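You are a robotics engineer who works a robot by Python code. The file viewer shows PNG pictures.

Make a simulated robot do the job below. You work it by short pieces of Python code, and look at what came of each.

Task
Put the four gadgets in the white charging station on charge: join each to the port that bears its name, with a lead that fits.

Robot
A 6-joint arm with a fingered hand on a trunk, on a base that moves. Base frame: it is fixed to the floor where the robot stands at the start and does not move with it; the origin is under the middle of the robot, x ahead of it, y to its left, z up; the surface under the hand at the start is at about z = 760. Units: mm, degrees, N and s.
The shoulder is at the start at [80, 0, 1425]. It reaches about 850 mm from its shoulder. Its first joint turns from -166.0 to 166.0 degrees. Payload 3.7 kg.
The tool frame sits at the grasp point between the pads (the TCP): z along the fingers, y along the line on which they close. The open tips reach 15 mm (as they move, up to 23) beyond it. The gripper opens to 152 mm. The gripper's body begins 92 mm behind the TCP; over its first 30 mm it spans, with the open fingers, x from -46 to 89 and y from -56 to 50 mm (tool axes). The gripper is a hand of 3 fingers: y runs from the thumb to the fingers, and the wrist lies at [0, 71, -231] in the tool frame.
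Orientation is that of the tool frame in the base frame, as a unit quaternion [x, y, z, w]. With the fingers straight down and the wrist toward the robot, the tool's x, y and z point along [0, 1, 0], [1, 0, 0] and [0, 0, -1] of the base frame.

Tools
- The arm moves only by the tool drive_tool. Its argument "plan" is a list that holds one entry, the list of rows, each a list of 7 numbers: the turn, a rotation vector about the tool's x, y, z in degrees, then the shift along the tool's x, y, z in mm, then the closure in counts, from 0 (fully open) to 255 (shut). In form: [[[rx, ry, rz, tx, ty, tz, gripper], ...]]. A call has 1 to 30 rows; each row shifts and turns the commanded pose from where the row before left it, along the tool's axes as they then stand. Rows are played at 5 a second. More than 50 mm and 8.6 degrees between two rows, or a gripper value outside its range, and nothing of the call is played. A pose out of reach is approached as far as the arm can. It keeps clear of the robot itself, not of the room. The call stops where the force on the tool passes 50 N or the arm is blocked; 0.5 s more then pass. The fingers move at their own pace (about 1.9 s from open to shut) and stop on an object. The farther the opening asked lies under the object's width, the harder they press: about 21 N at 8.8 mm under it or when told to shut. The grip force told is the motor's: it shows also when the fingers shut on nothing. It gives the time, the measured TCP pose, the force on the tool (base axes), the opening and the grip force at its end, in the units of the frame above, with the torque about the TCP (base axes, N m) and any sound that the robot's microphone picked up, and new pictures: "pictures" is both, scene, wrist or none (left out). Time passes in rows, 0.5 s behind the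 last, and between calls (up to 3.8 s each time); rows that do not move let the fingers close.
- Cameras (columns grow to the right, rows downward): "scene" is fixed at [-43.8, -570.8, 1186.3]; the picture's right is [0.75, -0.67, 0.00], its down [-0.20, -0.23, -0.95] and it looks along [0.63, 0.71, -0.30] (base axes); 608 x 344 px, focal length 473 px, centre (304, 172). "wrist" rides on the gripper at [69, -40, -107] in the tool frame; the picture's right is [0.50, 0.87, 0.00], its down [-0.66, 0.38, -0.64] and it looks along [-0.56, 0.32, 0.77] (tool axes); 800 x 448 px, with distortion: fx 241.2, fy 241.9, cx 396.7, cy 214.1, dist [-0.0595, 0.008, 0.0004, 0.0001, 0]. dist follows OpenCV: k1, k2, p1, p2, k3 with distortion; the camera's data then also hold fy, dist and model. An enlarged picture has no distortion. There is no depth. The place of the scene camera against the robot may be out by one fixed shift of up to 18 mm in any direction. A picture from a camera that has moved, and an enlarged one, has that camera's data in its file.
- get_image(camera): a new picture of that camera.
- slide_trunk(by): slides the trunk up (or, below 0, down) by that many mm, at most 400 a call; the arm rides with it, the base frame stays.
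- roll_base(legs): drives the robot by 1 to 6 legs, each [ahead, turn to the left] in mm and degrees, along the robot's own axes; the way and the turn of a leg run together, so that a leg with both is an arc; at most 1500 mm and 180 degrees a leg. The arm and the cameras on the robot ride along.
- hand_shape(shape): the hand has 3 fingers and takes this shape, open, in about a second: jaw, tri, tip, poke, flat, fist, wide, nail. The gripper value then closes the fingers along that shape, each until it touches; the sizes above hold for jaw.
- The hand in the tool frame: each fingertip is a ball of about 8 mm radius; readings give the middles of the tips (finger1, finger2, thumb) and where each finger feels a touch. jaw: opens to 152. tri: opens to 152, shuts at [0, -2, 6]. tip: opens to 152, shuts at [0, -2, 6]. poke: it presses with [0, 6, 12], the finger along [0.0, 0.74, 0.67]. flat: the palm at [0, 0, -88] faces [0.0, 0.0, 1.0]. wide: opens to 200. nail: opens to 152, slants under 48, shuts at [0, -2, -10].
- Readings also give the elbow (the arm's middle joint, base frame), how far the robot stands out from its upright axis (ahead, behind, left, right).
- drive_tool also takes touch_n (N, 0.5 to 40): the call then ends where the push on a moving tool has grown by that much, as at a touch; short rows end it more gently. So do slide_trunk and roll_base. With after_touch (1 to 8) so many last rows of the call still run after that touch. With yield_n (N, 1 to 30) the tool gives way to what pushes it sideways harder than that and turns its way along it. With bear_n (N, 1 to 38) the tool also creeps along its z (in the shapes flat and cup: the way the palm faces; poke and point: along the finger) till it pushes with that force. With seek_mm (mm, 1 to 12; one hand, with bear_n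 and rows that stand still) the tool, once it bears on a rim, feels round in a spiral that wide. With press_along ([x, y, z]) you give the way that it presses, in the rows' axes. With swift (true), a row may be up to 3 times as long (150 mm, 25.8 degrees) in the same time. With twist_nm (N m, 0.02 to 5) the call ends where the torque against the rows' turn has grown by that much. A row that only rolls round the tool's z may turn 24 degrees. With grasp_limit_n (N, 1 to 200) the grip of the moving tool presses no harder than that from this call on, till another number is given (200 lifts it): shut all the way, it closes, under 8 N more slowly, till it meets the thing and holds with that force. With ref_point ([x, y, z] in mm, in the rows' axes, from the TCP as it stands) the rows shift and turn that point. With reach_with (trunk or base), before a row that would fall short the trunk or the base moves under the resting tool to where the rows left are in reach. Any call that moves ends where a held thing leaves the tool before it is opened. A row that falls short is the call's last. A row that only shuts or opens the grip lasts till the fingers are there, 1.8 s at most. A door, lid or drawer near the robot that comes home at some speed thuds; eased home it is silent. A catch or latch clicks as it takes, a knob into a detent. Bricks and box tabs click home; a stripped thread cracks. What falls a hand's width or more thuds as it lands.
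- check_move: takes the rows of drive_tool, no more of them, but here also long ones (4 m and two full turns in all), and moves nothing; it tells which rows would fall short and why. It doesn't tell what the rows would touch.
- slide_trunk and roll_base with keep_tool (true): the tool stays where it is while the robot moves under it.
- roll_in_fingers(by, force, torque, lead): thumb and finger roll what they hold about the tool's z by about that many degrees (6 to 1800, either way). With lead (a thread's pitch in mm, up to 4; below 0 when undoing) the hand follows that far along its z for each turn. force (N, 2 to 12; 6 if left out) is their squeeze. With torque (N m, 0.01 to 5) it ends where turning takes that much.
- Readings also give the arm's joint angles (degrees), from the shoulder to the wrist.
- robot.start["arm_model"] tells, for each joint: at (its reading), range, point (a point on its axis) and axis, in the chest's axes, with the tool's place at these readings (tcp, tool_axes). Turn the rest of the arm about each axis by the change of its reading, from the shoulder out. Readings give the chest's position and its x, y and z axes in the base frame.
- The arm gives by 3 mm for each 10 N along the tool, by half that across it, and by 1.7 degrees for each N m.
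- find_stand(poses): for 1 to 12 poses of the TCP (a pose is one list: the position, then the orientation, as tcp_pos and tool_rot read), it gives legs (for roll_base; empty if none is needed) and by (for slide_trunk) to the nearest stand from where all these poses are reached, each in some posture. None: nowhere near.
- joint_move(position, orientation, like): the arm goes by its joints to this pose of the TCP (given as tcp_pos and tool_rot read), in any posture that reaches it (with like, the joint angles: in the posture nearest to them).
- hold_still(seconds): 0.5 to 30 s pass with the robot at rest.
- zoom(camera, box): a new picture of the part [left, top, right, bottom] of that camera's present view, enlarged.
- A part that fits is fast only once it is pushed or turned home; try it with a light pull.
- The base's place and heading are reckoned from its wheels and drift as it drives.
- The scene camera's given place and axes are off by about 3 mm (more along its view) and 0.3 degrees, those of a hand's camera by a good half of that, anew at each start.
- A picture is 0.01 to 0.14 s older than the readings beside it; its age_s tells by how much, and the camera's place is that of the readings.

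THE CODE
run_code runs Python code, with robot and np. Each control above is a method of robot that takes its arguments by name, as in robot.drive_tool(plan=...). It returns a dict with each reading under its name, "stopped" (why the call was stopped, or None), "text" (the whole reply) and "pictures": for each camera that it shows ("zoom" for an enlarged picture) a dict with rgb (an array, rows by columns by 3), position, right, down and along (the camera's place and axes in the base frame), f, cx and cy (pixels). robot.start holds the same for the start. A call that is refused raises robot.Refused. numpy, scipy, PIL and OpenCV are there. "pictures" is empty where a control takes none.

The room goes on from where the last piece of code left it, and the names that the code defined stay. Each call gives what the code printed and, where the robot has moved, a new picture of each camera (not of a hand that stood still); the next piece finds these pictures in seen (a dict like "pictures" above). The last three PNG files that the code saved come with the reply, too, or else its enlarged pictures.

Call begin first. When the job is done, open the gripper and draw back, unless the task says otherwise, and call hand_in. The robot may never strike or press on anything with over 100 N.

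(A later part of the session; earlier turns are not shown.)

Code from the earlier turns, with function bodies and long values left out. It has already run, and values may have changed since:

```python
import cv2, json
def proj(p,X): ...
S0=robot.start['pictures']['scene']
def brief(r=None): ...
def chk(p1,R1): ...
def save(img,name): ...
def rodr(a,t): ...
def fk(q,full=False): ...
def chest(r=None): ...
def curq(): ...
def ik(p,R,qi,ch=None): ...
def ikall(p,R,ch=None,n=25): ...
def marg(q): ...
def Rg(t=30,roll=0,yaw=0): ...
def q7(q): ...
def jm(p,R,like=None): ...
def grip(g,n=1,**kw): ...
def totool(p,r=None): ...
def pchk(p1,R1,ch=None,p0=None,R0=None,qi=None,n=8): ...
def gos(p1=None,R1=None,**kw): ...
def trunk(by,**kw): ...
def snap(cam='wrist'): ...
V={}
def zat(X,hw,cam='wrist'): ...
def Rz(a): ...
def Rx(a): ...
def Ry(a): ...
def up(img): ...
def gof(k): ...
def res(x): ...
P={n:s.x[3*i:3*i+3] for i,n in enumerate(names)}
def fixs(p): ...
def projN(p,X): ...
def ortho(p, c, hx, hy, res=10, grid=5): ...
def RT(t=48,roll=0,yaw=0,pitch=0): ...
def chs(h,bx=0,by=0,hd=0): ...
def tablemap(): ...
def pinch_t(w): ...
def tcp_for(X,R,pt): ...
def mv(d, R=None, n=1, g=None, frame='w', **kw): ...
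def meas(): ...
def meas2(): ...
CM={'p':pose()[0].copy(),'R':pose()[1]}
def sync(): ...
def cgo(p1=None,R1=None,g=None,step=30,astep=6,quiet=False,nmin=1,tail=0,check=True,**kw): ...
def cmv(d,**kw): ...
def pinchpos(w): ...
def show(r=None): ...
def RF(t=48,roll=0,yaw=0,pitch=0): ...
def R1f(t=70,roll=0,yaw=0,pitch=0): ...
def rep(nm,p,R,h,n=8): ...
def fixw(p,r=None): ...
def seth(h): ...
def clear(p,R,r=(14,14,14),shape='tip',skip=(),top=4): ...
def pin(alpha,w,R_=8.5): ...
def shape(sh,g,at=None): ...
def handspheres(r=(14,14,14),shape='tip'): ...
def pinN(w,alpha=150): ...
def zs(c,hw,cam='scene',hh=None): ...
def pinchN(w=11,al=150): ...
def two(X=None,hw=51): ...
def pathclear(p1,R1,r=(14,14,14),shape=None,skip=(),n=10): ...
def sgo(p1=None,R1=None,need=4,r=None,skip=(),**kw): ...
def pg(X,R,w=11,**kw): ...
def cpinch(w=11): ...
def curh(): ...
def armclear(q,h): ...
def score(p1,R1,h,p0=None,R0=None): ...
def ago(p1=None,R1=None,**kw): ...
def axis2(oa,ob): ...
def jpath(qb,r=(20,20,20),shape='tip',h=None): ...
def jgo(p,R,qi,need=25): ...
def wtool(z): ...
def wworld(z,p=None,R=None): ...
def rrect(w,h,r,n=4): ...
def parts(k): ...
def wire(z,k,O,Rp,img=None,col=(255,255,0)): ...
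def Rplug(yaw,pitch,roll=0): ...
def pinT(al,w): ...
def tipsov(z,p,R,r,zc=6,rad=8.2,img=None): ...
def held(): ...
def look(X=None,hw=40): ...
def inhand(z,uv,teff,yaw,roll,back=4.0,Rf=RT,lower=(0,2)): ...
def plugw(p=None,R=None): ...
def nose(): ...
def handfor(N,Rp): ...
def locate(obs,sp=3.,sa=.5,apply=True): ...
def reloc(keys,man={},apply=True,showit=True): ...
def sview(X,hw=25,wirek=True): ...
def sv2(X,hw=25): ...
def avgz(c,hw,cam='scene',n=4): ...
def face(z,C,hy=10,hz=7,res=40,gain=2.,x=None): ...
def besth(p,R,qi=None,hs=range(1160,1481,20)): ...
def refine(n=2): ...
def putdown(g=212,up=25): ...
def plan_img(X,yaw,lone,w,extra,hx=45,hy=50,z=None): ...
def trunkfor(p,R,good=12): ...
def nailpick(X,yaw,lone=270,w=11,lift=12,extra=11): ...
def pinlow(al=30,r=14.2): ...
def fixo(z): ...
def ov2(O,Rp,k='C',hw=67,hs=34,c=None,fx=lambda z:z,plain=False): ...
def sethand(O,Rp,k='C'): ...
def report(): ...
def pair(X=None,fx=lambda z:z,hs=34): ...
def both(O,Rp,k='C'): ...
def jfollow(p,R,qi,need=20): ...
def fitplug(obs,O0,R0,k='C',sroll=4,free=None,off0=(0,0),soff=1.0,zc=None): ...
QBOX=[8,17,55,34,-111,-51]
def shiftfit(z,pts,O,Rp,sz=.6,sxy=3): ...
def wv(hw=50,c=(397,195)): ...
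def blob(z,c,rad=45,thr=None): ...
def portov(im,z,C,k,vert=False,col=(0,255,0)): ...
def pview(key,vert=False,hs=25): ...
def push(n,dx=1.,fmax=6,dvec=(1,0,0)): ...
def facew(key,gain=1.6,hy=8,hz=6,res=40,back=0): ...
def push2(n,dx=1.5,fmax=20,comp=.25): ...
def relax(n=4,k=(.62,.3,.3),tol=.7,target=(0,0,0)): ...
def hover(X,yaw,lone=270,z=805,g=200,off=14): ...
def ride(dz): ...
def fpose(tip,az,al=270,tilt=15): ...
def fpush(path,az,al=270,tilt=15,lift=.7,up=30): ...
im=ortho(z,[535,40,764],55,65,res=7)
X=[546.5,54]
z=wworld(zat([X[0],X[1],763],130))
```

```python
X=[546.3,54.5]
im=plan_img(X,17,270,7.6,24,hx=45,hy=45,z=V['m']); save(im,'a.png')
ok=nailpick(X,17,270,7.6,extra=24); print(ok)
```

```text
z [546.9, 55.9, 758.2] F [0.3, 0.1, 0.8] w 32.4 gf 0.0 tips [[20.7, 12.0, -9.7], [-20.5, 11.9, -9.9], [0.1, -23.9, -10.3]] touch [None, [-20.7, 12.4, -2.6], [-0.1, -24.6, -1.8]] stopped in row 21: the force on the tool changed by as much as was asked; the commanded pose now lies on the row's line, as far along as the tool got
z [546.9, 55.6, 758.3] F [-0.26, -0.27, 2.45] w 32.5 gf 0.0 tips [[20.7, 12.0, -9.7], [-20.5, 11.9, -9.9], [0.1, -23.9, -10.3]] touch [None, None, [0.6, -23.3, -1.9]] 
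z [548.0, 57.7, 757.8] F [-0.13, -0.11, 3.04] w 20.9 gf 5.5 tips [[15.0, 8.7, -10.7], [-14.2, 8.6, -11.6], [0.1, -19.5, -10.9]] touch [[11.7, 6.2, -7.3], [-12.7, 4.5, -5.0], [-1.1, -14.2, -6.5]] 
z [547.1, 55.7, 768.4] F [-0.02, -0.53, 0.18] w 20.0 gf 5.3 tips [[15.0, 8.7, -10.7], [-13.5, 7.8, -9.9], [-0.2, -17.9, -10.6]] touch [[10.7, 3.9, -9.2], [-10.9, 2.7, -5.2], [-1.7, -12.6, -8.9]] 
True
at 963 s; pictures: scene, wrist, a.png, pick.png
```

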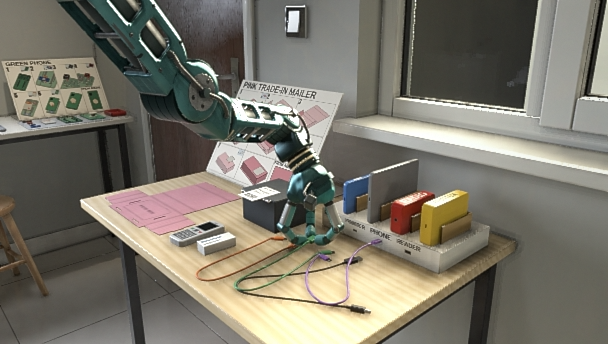

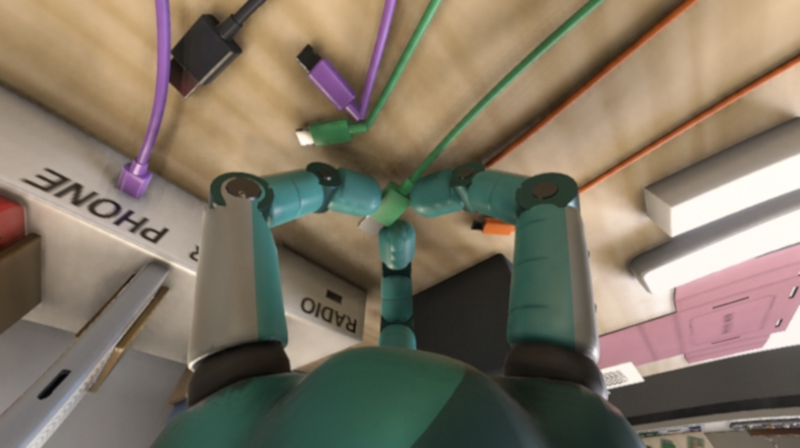

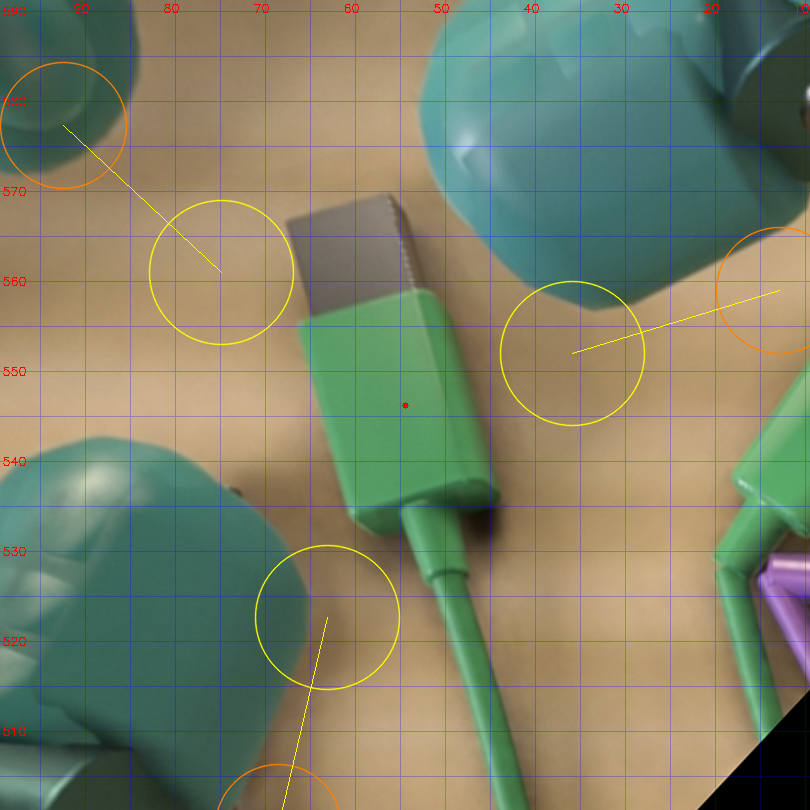

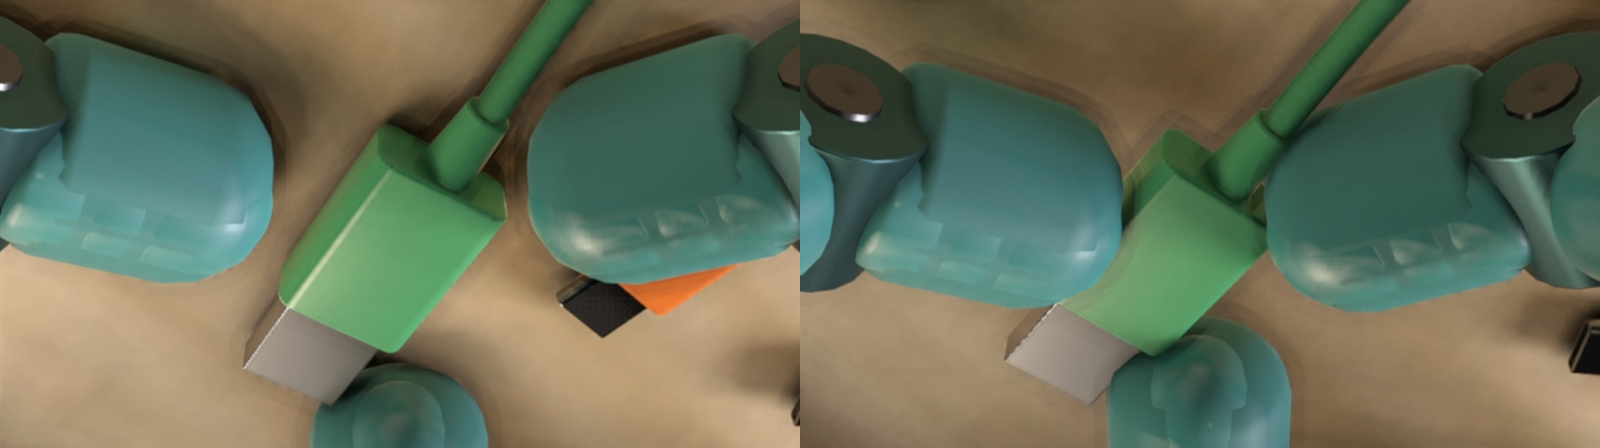

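```python
cmv([0,0,22],step=8,quiet=True,tail=1); held()
z1=zat(P['pRADIO'],34)['rgb']; z2=zat([555,-45,764],50)['rgb']
save(np.hstack([np.clip(z1*1.8,0,255).astype(np.uint8),np.clip(z2*1.8,0,255).astype(np.uint8)]),'a.png')
show()
```

```text
z [547.0, 56.6, 788.7] F [0.5, 0.6, -0.4] w 19.5 gf 5.0 tips [[15.0, 8.7, -10.7], [-13.5, 7.8, -9.9], [-0.2, -17.9, -10.6]] touch [[10.0, 4.4, -8.7], [-11.3, 1.3, -5.1], [-1.2, -11.4, -8.3]]
at 965 s; pictures: scene, wrist, a.png
```

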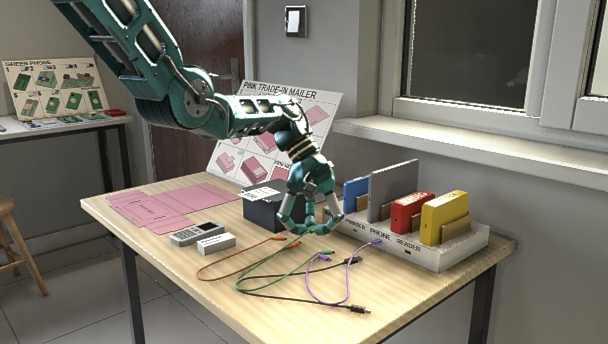

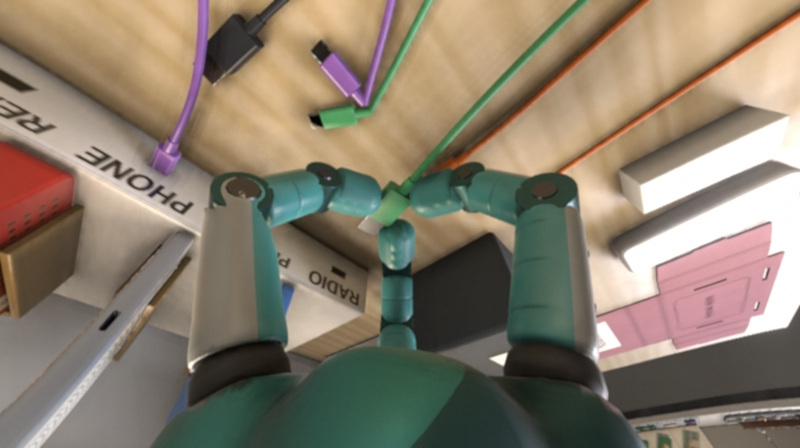

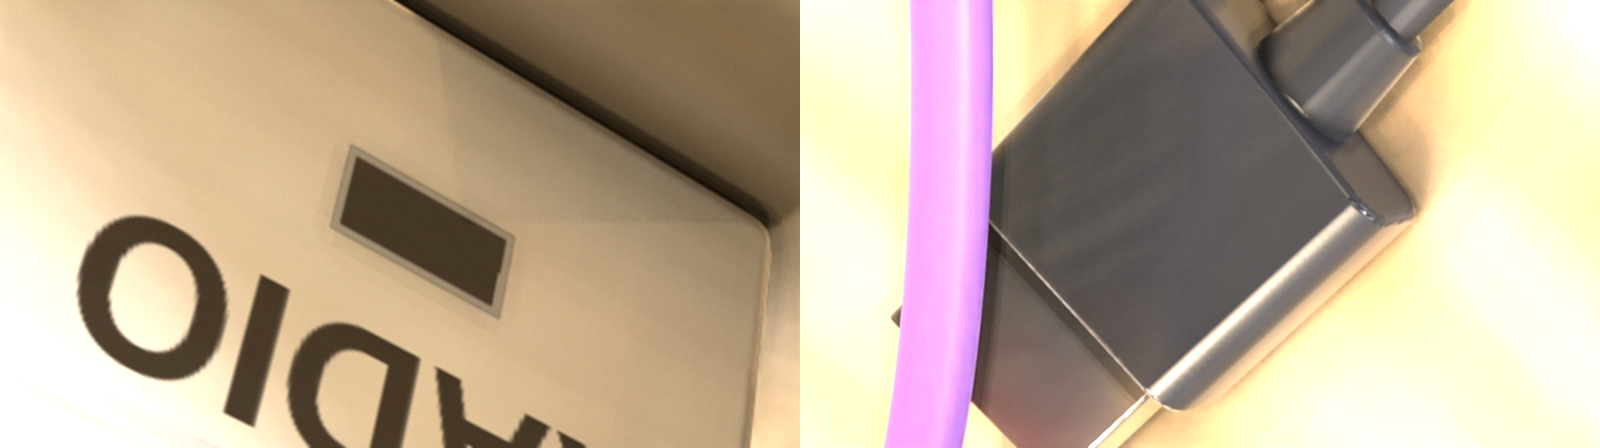

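```python
print(clear(np.array([401.5,163.8,778.5]),Rg(0,0,78),(19,19,19),'nail',top=6))
ago([500,70,797],Rg(0,0,35),step=12,astep=4); held()
ago([430,115,797],Rg(0,0,65),step=12,astep=4); held()
ago([401.5,163.8,795],Rg(0,0,78),step=10,astep=4,tail=2); held(); show()
save(pair(),'a.png')
```

```text
[(-0.8, 'ear', 'f20'), (-0.8, 'ear', 'th0'), (1.1, 'ear', 'f10'), (5.0, 'phone', 'f21'), (6.1, 'phone', 'f20'), (7.8, 'ear', 'th1')]
Traceback (most recent call last):
  File "code210", line 3, in <module>
    ago([430,115,797],Rg(0,0,65),step=12,astep=4); held()
    ~~~^^^^^^^^^^^^^^^^^^^^^^^^^^^^^^^^^^^^^^^^^^
  File "code90", line 26, in ago
    return sgo(p1,R1,**kw)
  File "code64", line 11, in sgo
    if c[0]<need: raise Exception(f'too close {c}')
                  ^^^^^^^^^^^^^^^^^^^^^^^^^^^^^^^^^
Exception: too close (3.9, 'box', 'f22', np.float64(0.1))
at 966 s; pictures: scene, wrist
```

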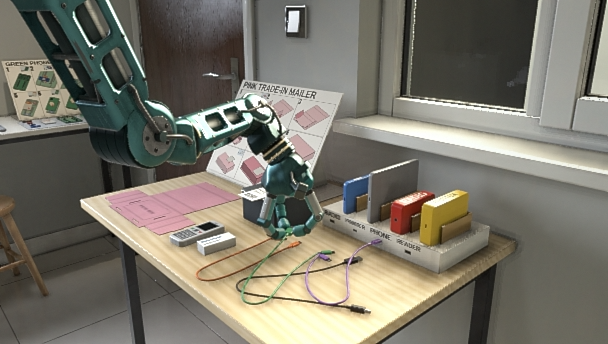

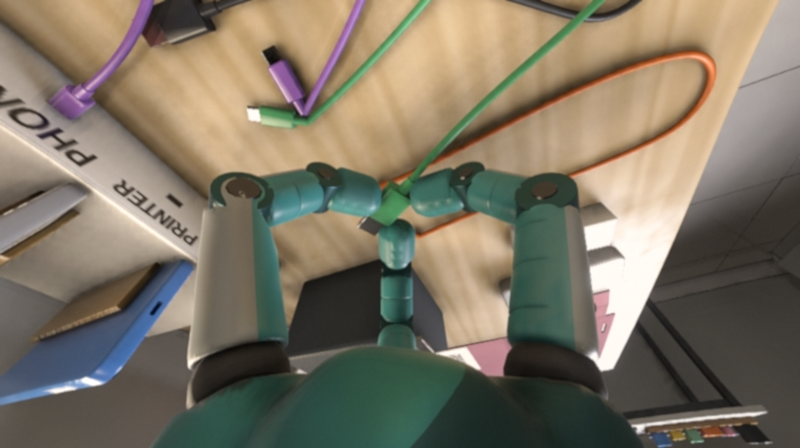

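```python
ago([460,68,797],Rg(0,0,50),step=12,astep=4); held()
ago([425,110,797],Rg(0,0,68),step=12,astep=4); held()
ago([401.5,163.8,795],Rg(0,0,78),step=10,astep=4,tail=2); held(); show()
save(pair(),'a.png')
```

```text
z [400.0, 162.2, 793.4] F [-0.13, -0.25, 0.03] w 19.4 gf 4.9 tips [[15.1, 9.0, -10.8], [-13.8, 8.0, -9.7], [-0.2, -17.7, -9.2]] touch [[9.9, 4.0, -8.7], [-11.7, 2.3, -4.8], [-1.6, -12.3, -7.9]]
at 971 s; pictures: scene, wrist, a.png
```

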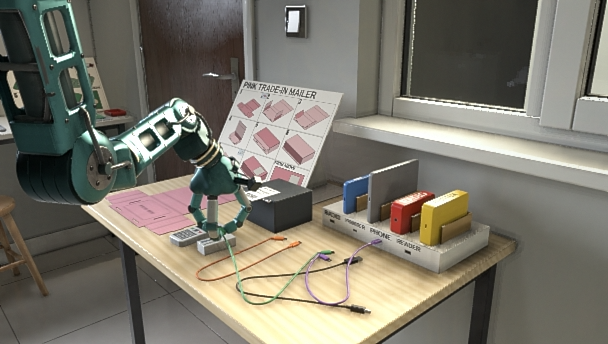

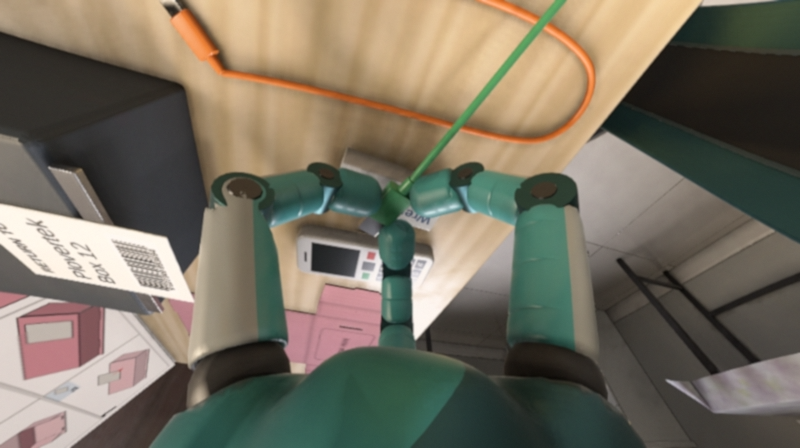

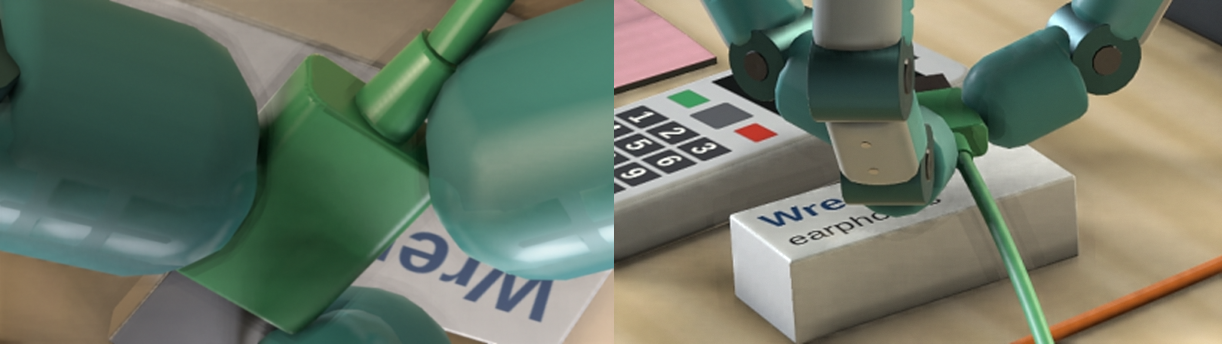

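```python
refine(1)
ago([401.5,163.8,786],Rg(0,0,78),step=5,need=-2,tail=1)
r=cmv([0,0,-10],step=1,touch_n=1.5,quiet=True); show()
save(pair(),'a.png')
```

```text
refine [-0.9  -2.27 -0.93] [-0.1   0.31  0.07]
z [399.9, 165.1, 779.0] F [-0.3, 0.2, 1.6] w 18.7 gf 3.2 tips [[14.5, 9.4, -10.4], [-13.8, 8.0, -9.7], [-0.2, -17.7, -9.2]] touch [[10.3, 4.6, -9.1], [-12.1, 1.7, -4.7], [-0.9, -12.3, -7.3]] stopped in row 10: the force on the tool changed by as much as was asked; the commanded pose now lies on the row's line, as far along as the tool got
at 977 s; pictures: scene, wrist, a.png
```

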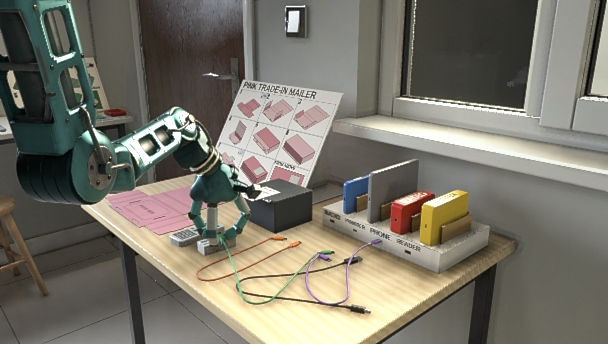

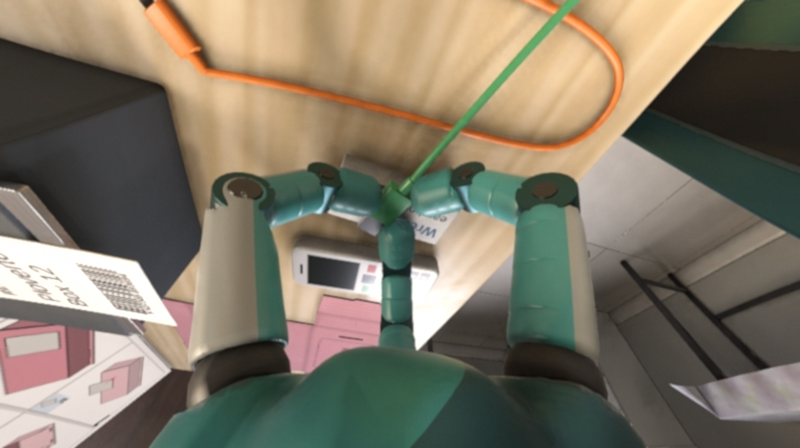

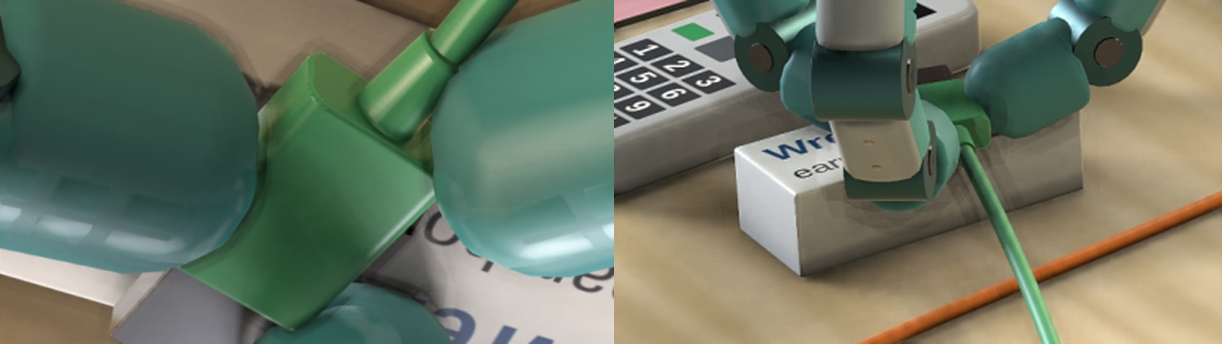

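```python
grip(204,3,grasp_limit_n=200); cmv([0,0,30],step=8,quiet=True,tail=1); refine(1)
V['w']=wworld(zat([404,160,784],45)); V['os']=fixs(zs(proj(fixs(S0),np.array([404,160,784.])),20))
save(V['w']['rgb'],'a.png'); save(V['os']['rgb'],'b.png'); show()
```

```text
refine [ 0.83 -0.5  -1.47] [-0. -0.  0.]
z [400.8, 164.7, 807.8] F [0.2, -0.7, 0.3] w 28.7 gf 0.1 tips [[19.9, 11.3, -10.6], [-19.9, 10.9, -10.0], [-0.3, -22.6, -10.0]] touch None
at 981 s; pictures: scene, wrist, a.png, b.png
```

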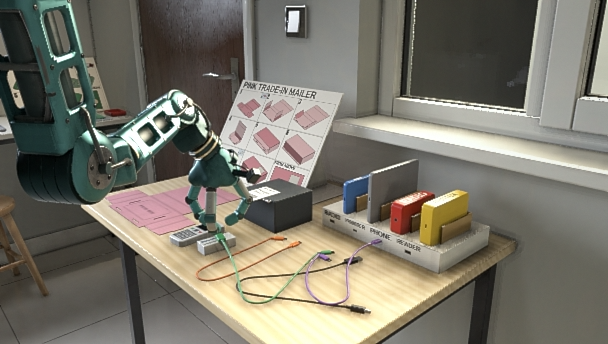

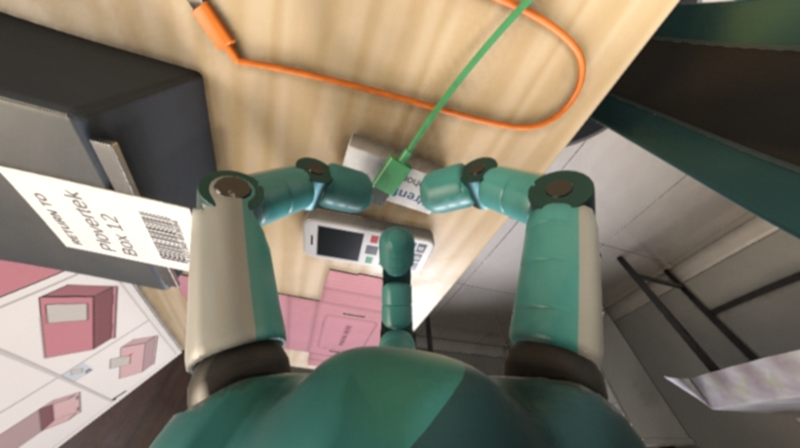

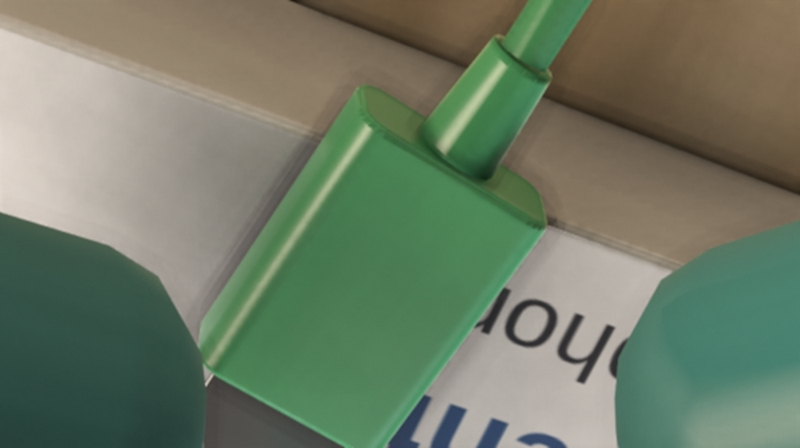

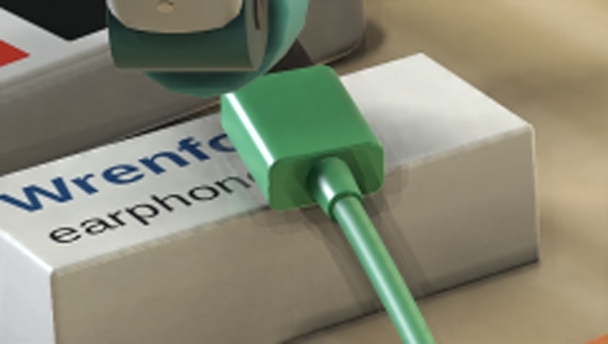

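```python
w_,s_=V['w'],V['os']
obs=[(w_,-9,(524,57)),(w_,0,(460,148)),(w_,[22,-7,3.6],(210,368)),(w_,[0,-7,3.6],(364,118)),(w_,[0,7,3.6],(544,226)),
     (s_,-9,(345,205)),(s_,0,(327,177)),(s_,[22,7,3.6],(223,97)),(s_,[22,-7,3.6],(331,66)),(s_,[0,7,3.6],(271,166)),(s_,[0,-7,3.6],(382,144))]
O,Rp=fitplug(obs,np.array([405,153,784.]),Rplug(80,8),'A',free=s_,soff=6,zc=([3,0,-4],780.4))
save(np.hstack([cv2.resize(wire(w_,'A',O,Rp),(614,344),interpolation=cv2.INTER_AREA),wire(V['os2'],'A',O,Rp)]),'a.png')
```

```text
fit res mm [ 0.6  -0.74 -0.3   0.26 -0.71  0.03  0.39  0.44  0.02  0.09  0.47  0.34  0.1   0.1   0.09 -0.42 -0.41  0.57  0.2  -0.14 -0.45 -0.44] scene off (right,up) [0.96 2.07]
O [401.8 152.6 784.2] yaw 74.4 pitch 2.1 roll -1.7
at 981 s; pictures: a.png
```

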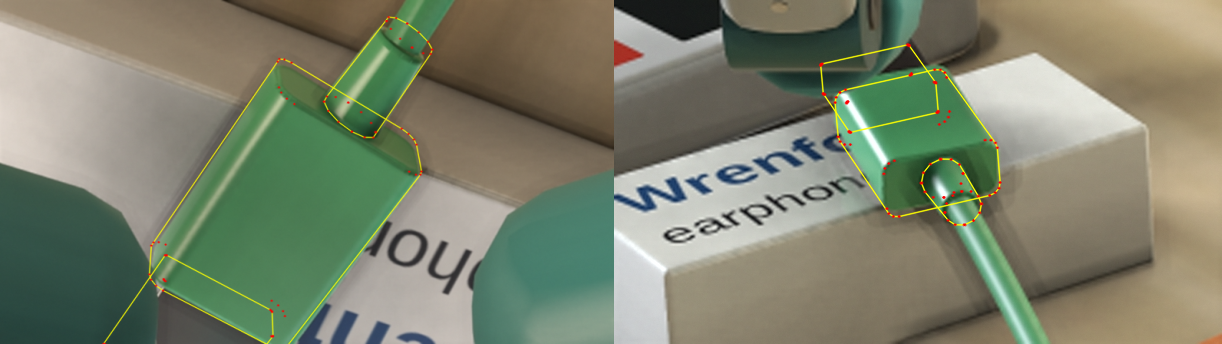

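```python
Rp=Rplug(75,1); O=np.array([401.8,152.6,784.3]); G={'O':O,'Rp':Rp}
def tobox(O,Rp,back=7.5,down=3.2,t=55):
    d=Rp.apply([1,0,0]); nrm=Rp.apply([0,0,1]); Rq=Rp*R1f(t,0); pq=tcp_for(O-back*d-down*nrm,Rq,pinlow(r=11)); return pq,Rq
pq,Rq=tobox(O,Rp,9)
print(pq,clear(pq,Rq,(16,16,16),'tip',top=5))
ago([402,140,880],tail=1); shape('tip',226)
ride(1460-curh()); print(curh(),CM['p'])
jfollow(pq+[0,0,105],Rq,QBOX,need=30)
```

```text
[399.21 142.93 788.3 ] [(-1.3, 'ear', 'th0'), (5.9, 'ear', 'f20'), (8.3, 'ear', 'f10'), (8.8, 'table', 'f20'), (8.8, 'table', 'th0')]
1458.7 [400.7 141.9 979.3]
jpath [   6.    8.   73.   35. -112.  -34.] (((73.0, 'label', 'f21'), 213, [396.0, 162.0, 901.0]), 202, 893.0)
q [   6.7    8.5   72.3   34.8 -111.6  -35.3] miss [ 2.  -1.   0.4] []
at 996 s; pictures: scene, wrist
```

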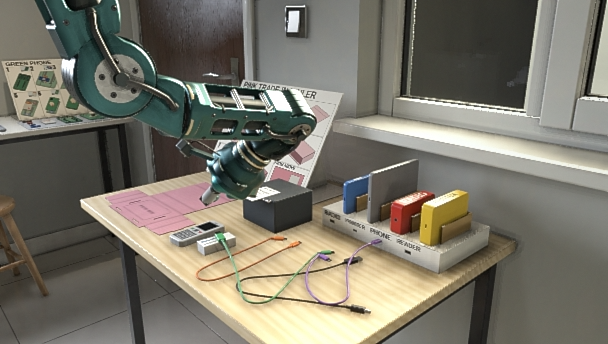

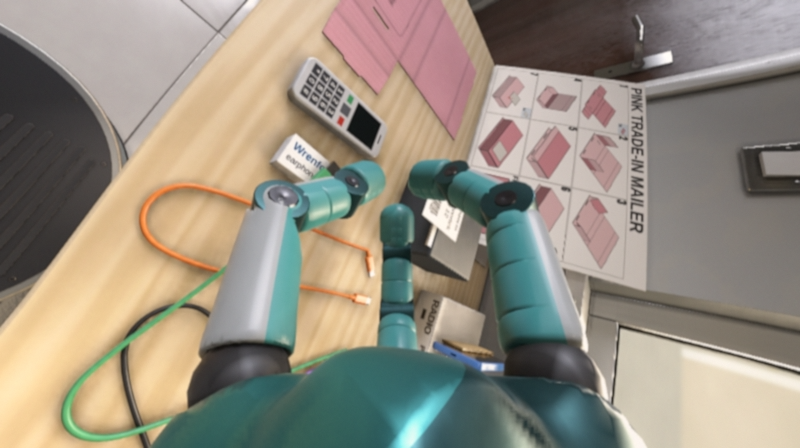

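```python
ride(-80); refine(1)
sgo(pq+[0,0,9],Rq,step=6,need=0,tail=1,touch_n=2); refine(1); show()
ov2(O,Rp,'A',hw=55,hs=24)
```

```text
refine [ 0.03  0.   -0.23] [ 0.  0. -0.]
refine [0.59 0.04 1.07] [ 0.05 -0.19  0.16]
z [399.2, 142.8, 798.9] F [1.1, 0.1, -0.2] w 15.9 gf 0.0 tips [[14.7, 7.1, 5.8], [-13.9, 8.1, 5.5], [-0.5, -17.4, 6.4]] touch None
at 1001 s; pictures: scene, wrist, a.png, b.png
```

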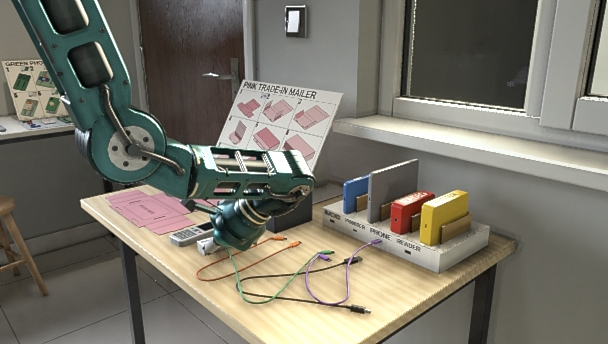

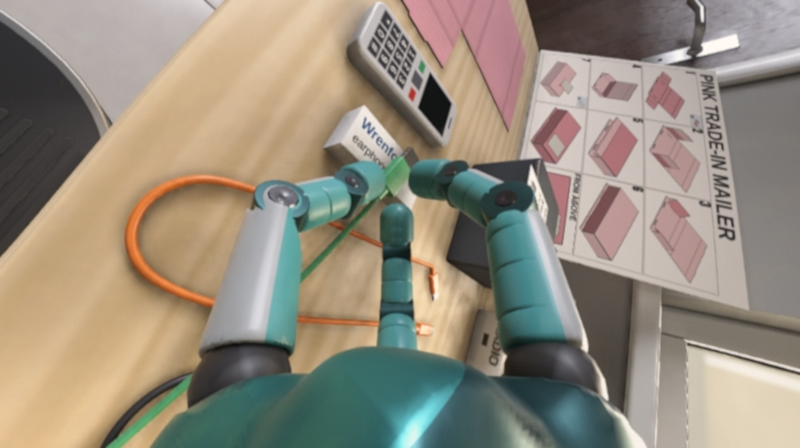

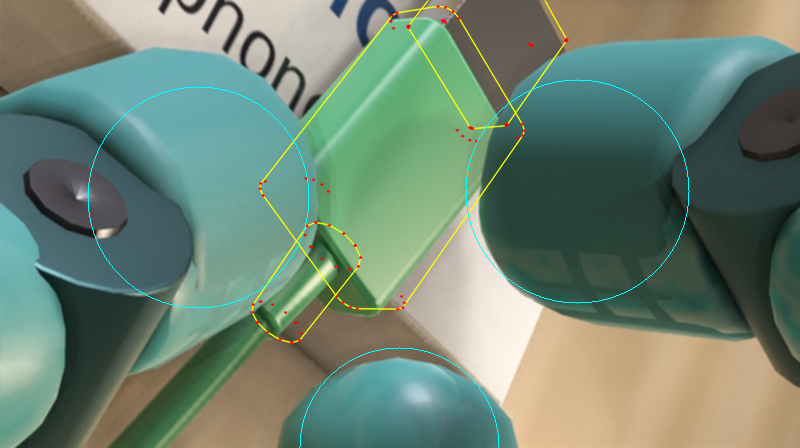

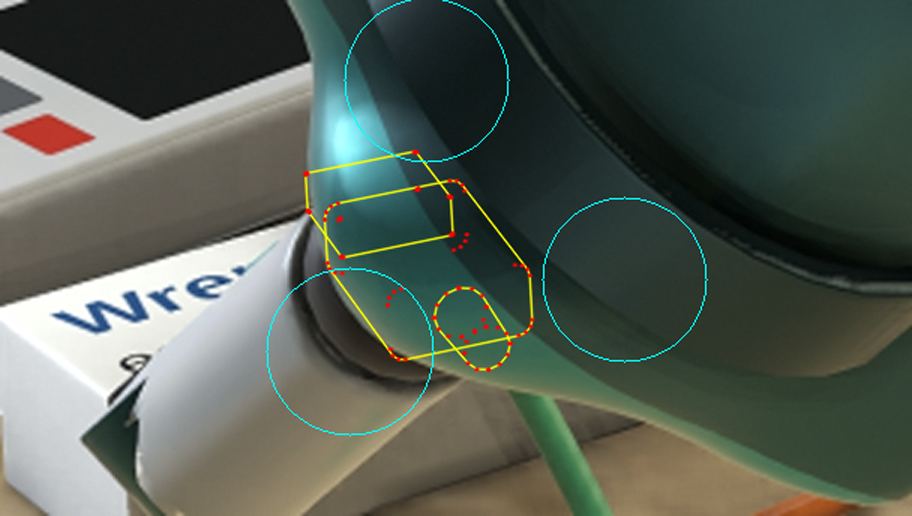

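```python
O2=shiftfit(V['w'],[(-9,(268,321)),([0,-7,3.6],(381,306)),([22,7,3.6],(438,22))],O,Rp,sz=1.2)
pq,Rq=tobox(O2,Rp,9)
sgo(pq+[0,0,9],Rq,step=3,need=-3,tail=0)
r=cgo(pq,Rq,step=1.5,touch_n=1.5,quiet=True,tail=0); grip(226,2); show(); print(CM['p']-pq)
ov2(O2,Rp,'A',hw=55,hs=24)
```

```text
shift [ 0.66  0.07 -2.26] res [-0.4   0.35  0.74  0.16 -0.25 -0.51]
z [401.4, 144.0, 787.7] F [-0.07, 0.34, -0.31] w 15.9 gf 0.0 tips [[14.7, 7.1, 5.8], [-13.9, 8.1, 5.5], [-0.5, -17.4, 6.4]] touch None 
[0. 0. 0.]
at 1004 s; pictures: scene, wrist, a.png, b.png
```

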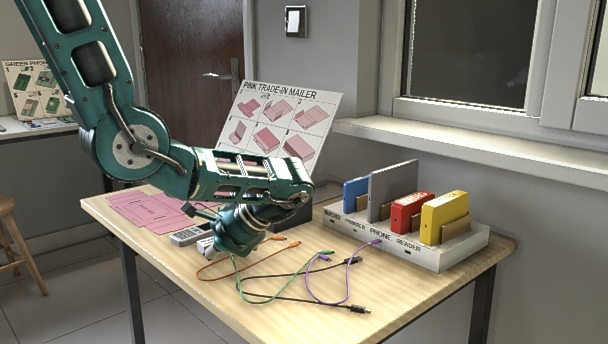

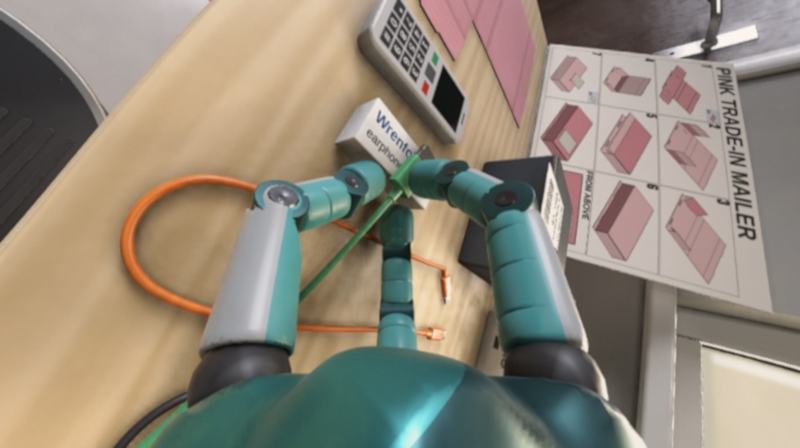

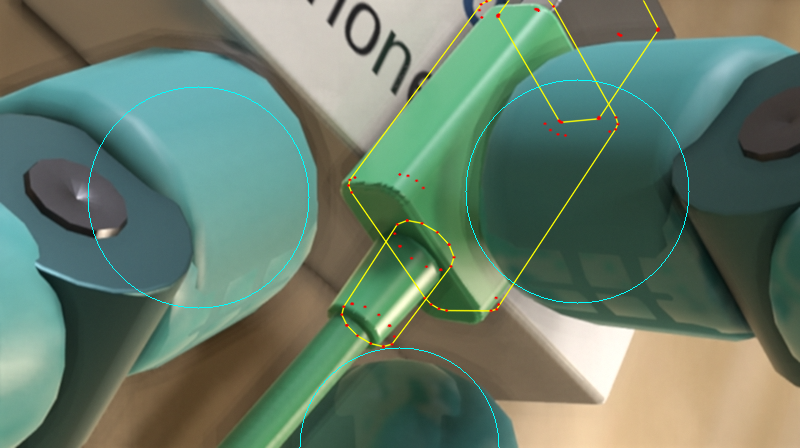

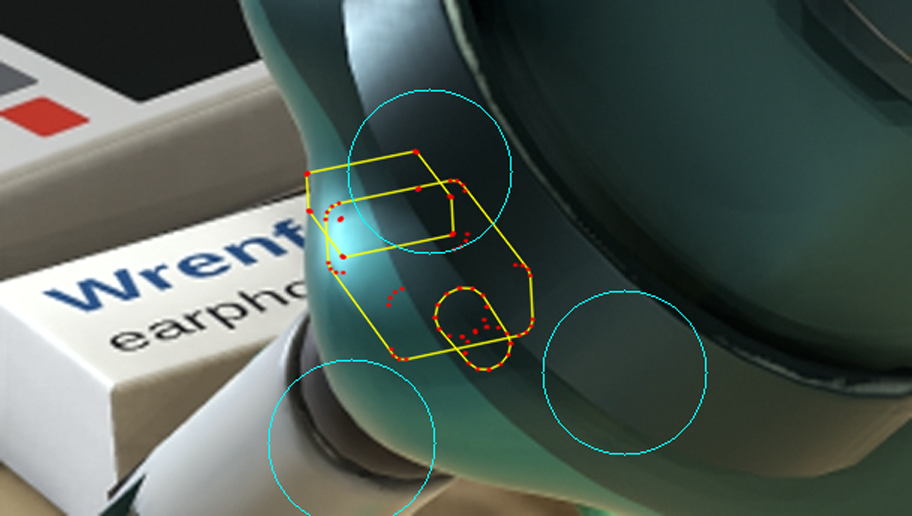

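```python
grip(236,3,grasp_limit_n=3); show(); i1=wv(55)
grip(247,4,grasp_limit_n=3); show(); i2=wv(55)
save(np.hstack([i1,i2]),'a.png')
```

```text
z [401.2, 144.0, 788.0] F [-0.01, 0.21, 1.09] w 13.5 gf 3.2 tips [[11.0, 7.4, 4.5], [-9.0, 5.3, 3.7], [0.7, -12.3, 5.0]] touch [[8.3, 4.0, 11.9], None, [1.1, -6.8, 6.9]] 
z [401.2, 143.9, 788.1] F [0.01, -0.16, 1.7] w 12.4 gf 3.2 tips [[11.0, 7.4, 4.5], [-9.0, 5.3, 3.7], [0.7, -12.3, 5.0]] touch [[9.2, 3.9, 12.4], None, [1.7, -6.3, 6.7]]
at 1006 s; pictures: scene, wrist, a.png
```

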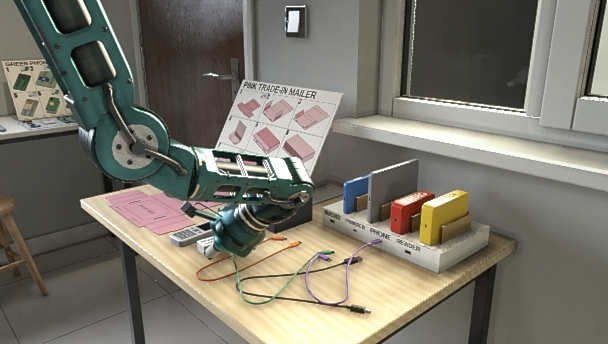

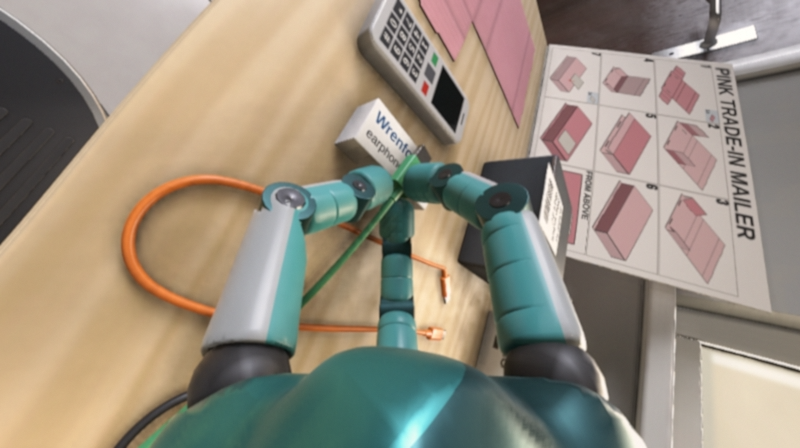

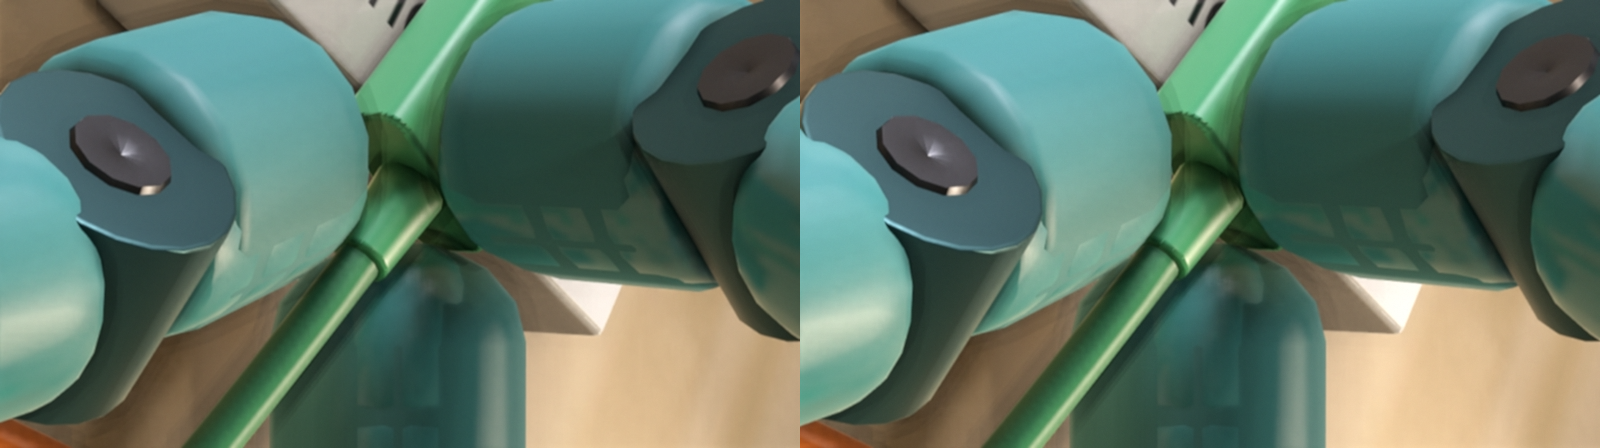

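```python
ims=[]
for i in range(3):
    cmv([0,0,1.0 if i<2 else 3],step=1,tail=3,quiet=True); show(); ims.append(wv(67,(397,185)))
save(np.hstack([ims[0],ims[2]]),'a.png')
```

```text
z [401.0, 143.9, 788.3] F [0.32, 0.27, 1.13] w 12.3 gf 3.6 tips [[11.0, 6.3, 4.8], [-9.0, 5.3, 3.7], [0.7, -12.3, 5.0]] touch [[7.6, 3.1, 11.0], None, [1.7, -5.8, 7.0]] 
z [400.0, 142.7, 788.0] F [-0.12, 0.21, 0.41] w 12.2 gf 3.2 tips [[10.2, 6.2, 4.8], [-9.0, 5.3, 3.7], [0.7, -12.3, 5.0]] touch [[5.8, 3.7, 9.0], None, [0.9, -6.9, 6.8]] 
z [401.5, 143.1, 790.6] F [-0.09, -0.37, -0.11] w 11.4 gf 2.9 tips [[10.2, 6.2, 4.8], [-8.5, 5.0, 5.0], [0.7, -12.3, 5.0]] touch [[3.9, 2.6, 9.1], [-2.9, 2.5, 7.1], [0.9, -5.9, 6.6]]
at 1010 s; pictures: scene, wrist, a.png
```

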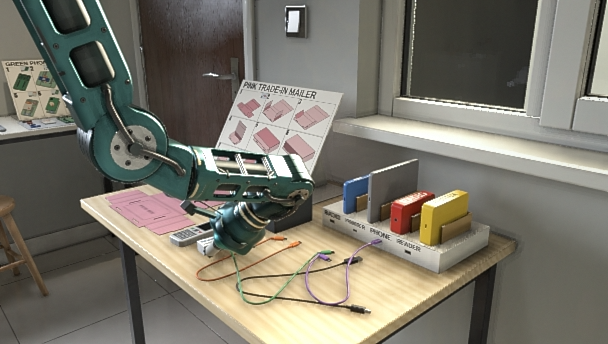

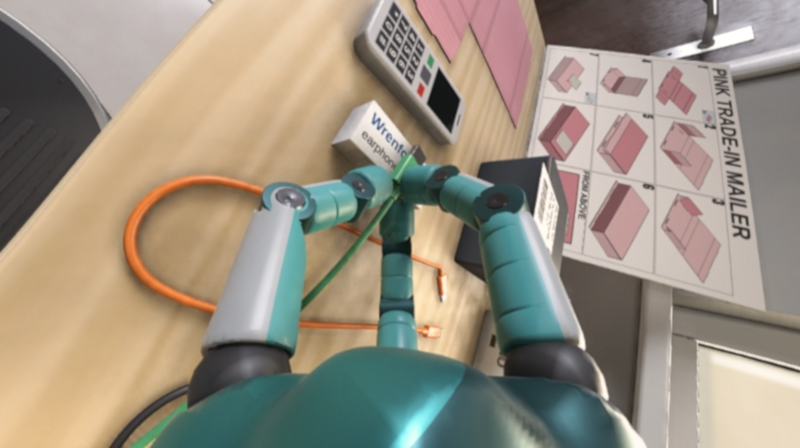

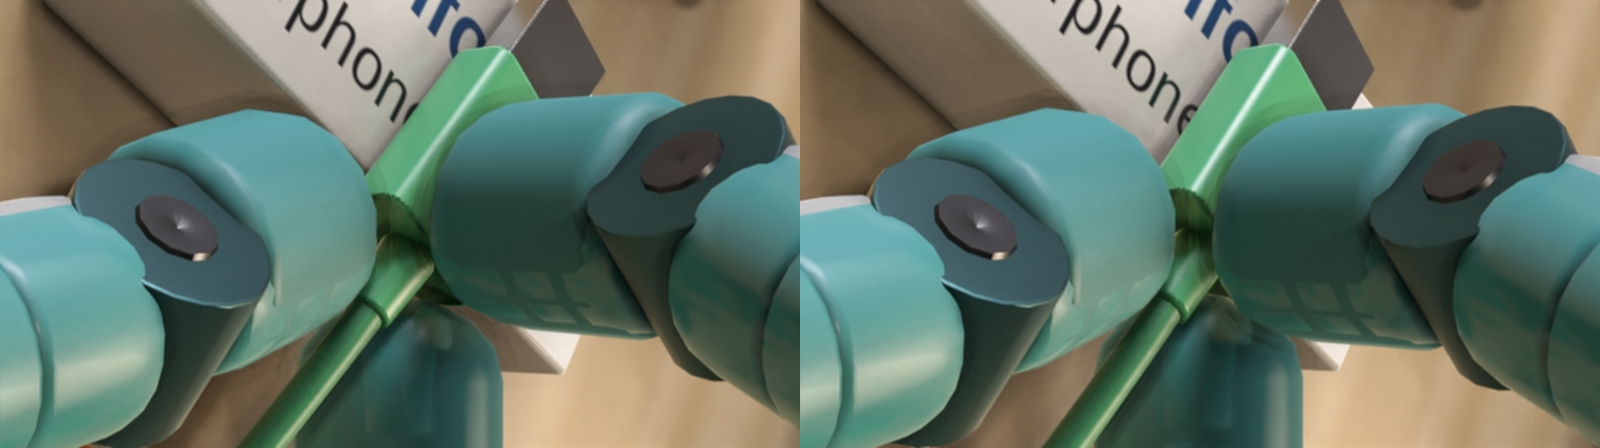

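```python
ims=[]
for dz in (3,5,12):
    cmv([0,0,dz],step=2,tail=2,quiet=True); show(); ims.append(wv(67,(397,185))); held()
save(np.hstack([ims[0],ims[2]]),'a.png')
```

```text
z [401.6, 143.5, 793.5] F [0.21, 0.1, 0.18] w 11.4 gf 3.1 tips [[10.2, 6.2, 4.8], [-8.5, 5.0, 5.0], [0.7, -12.3, 5.0]] touch [[3.9, 1.8, 8.5], [-3.5, 2.3, 6.8], [1.2, -6.0, 6.9]] 
z [400.2, 142.7, 799.6] F [0.16, 0.03, -0.18] w 11.4 gf 3.1 tips [[10.2, 6.2, 4.8], [-8.5, 5.0, 5.0], [0.7, -12.3, 5.0]] touch [[4.6, 1.7, 8.2], [-2.6, 1.6, 6.5], [0.8, -5.1, 7.1]] 
z [401.2, 142.4, 810.7] F [0.13, -0.21, -0.81] w 11.4 gf 3.1 tips [[10.2, 6.2, 4.8], [-8.5, 5.0, 5.0], [0.7, -12.3, 5.0]] touch [[4.3, 2.1, 9.3], [-2.7, 2.2, 7.2], [0.9, -6.0, 7.4]]
at 1013 s; pictures: scene, wrist, a.png
```

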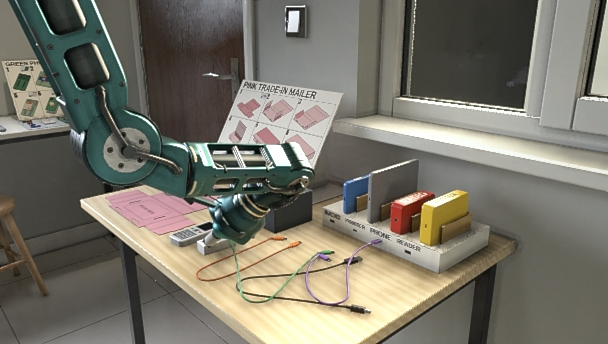

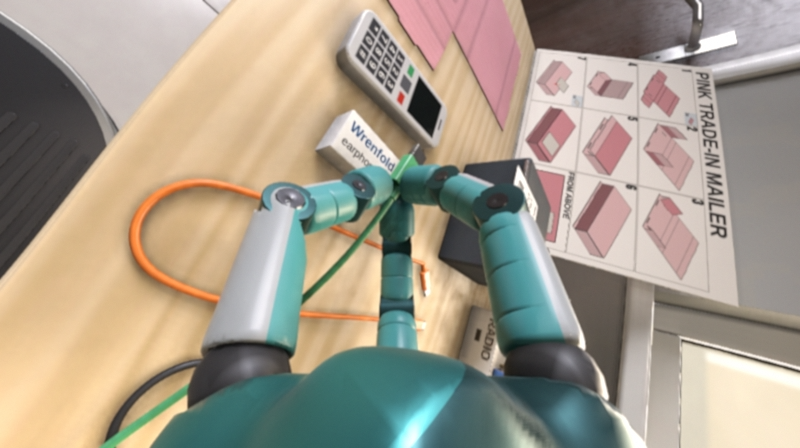

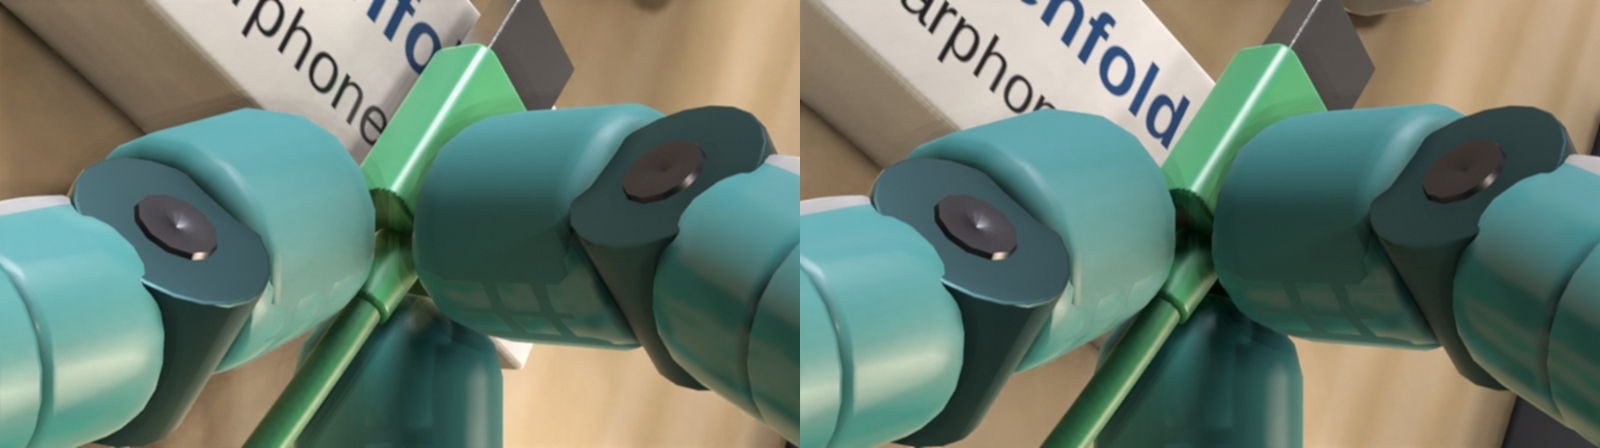

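```python
ago([440,110,815],R1f(60,0,62),step=12,astep=4); held()
ago([510,30,822],R1f(62,0,28),step=14,astep=4); held()
ago([560,-70,822],R1f(60,0,5),step=14,astep=4); held()
ago([582,-114,808],R1f(56,0,0),step=10,astep=4,tail=2); held(); refine(1); show()
print(curq(),curh())
reloc(['pREADER','yellow','red'],apply=False)
```

```text
refine [-1.23 -0.87 -0.63] [-0.04  0.47 -0.03]
z [580.6, -114.8, 807.5] F [0.2, 0.4, -0.4] w 10.7 gf 2.8 tips [[8.8, 4.7, 4.0], [-8.5, 5.0, 5.0], [0.6, -11.3, 4.9]] touch [[3.8, 1.7, 7.8], [-2.6, 2.2, 7.7], [0.5, -4.9, 7.0]] 
[ 27.9  15.9  61.1  47.2 -73.    2. ] 1379.3
pREADER [399. 226.] (array([345.9, 265.7]), [137, 167, 10517])
yellow [394. 227.] (array([324.8, 261.2]), [149, 27, 2670])
red [395. 228.] (array([323.9, 321.8]), [127, 139, 13374])
locate [ 1.27  2.49  3.85 -0.38 -0.3  -0.85] res mm [ 0.36  0.21 -0.28  0.21 -0.07 -0.44]
at 1022 s; pictures: scene, wrist, loc.png
```

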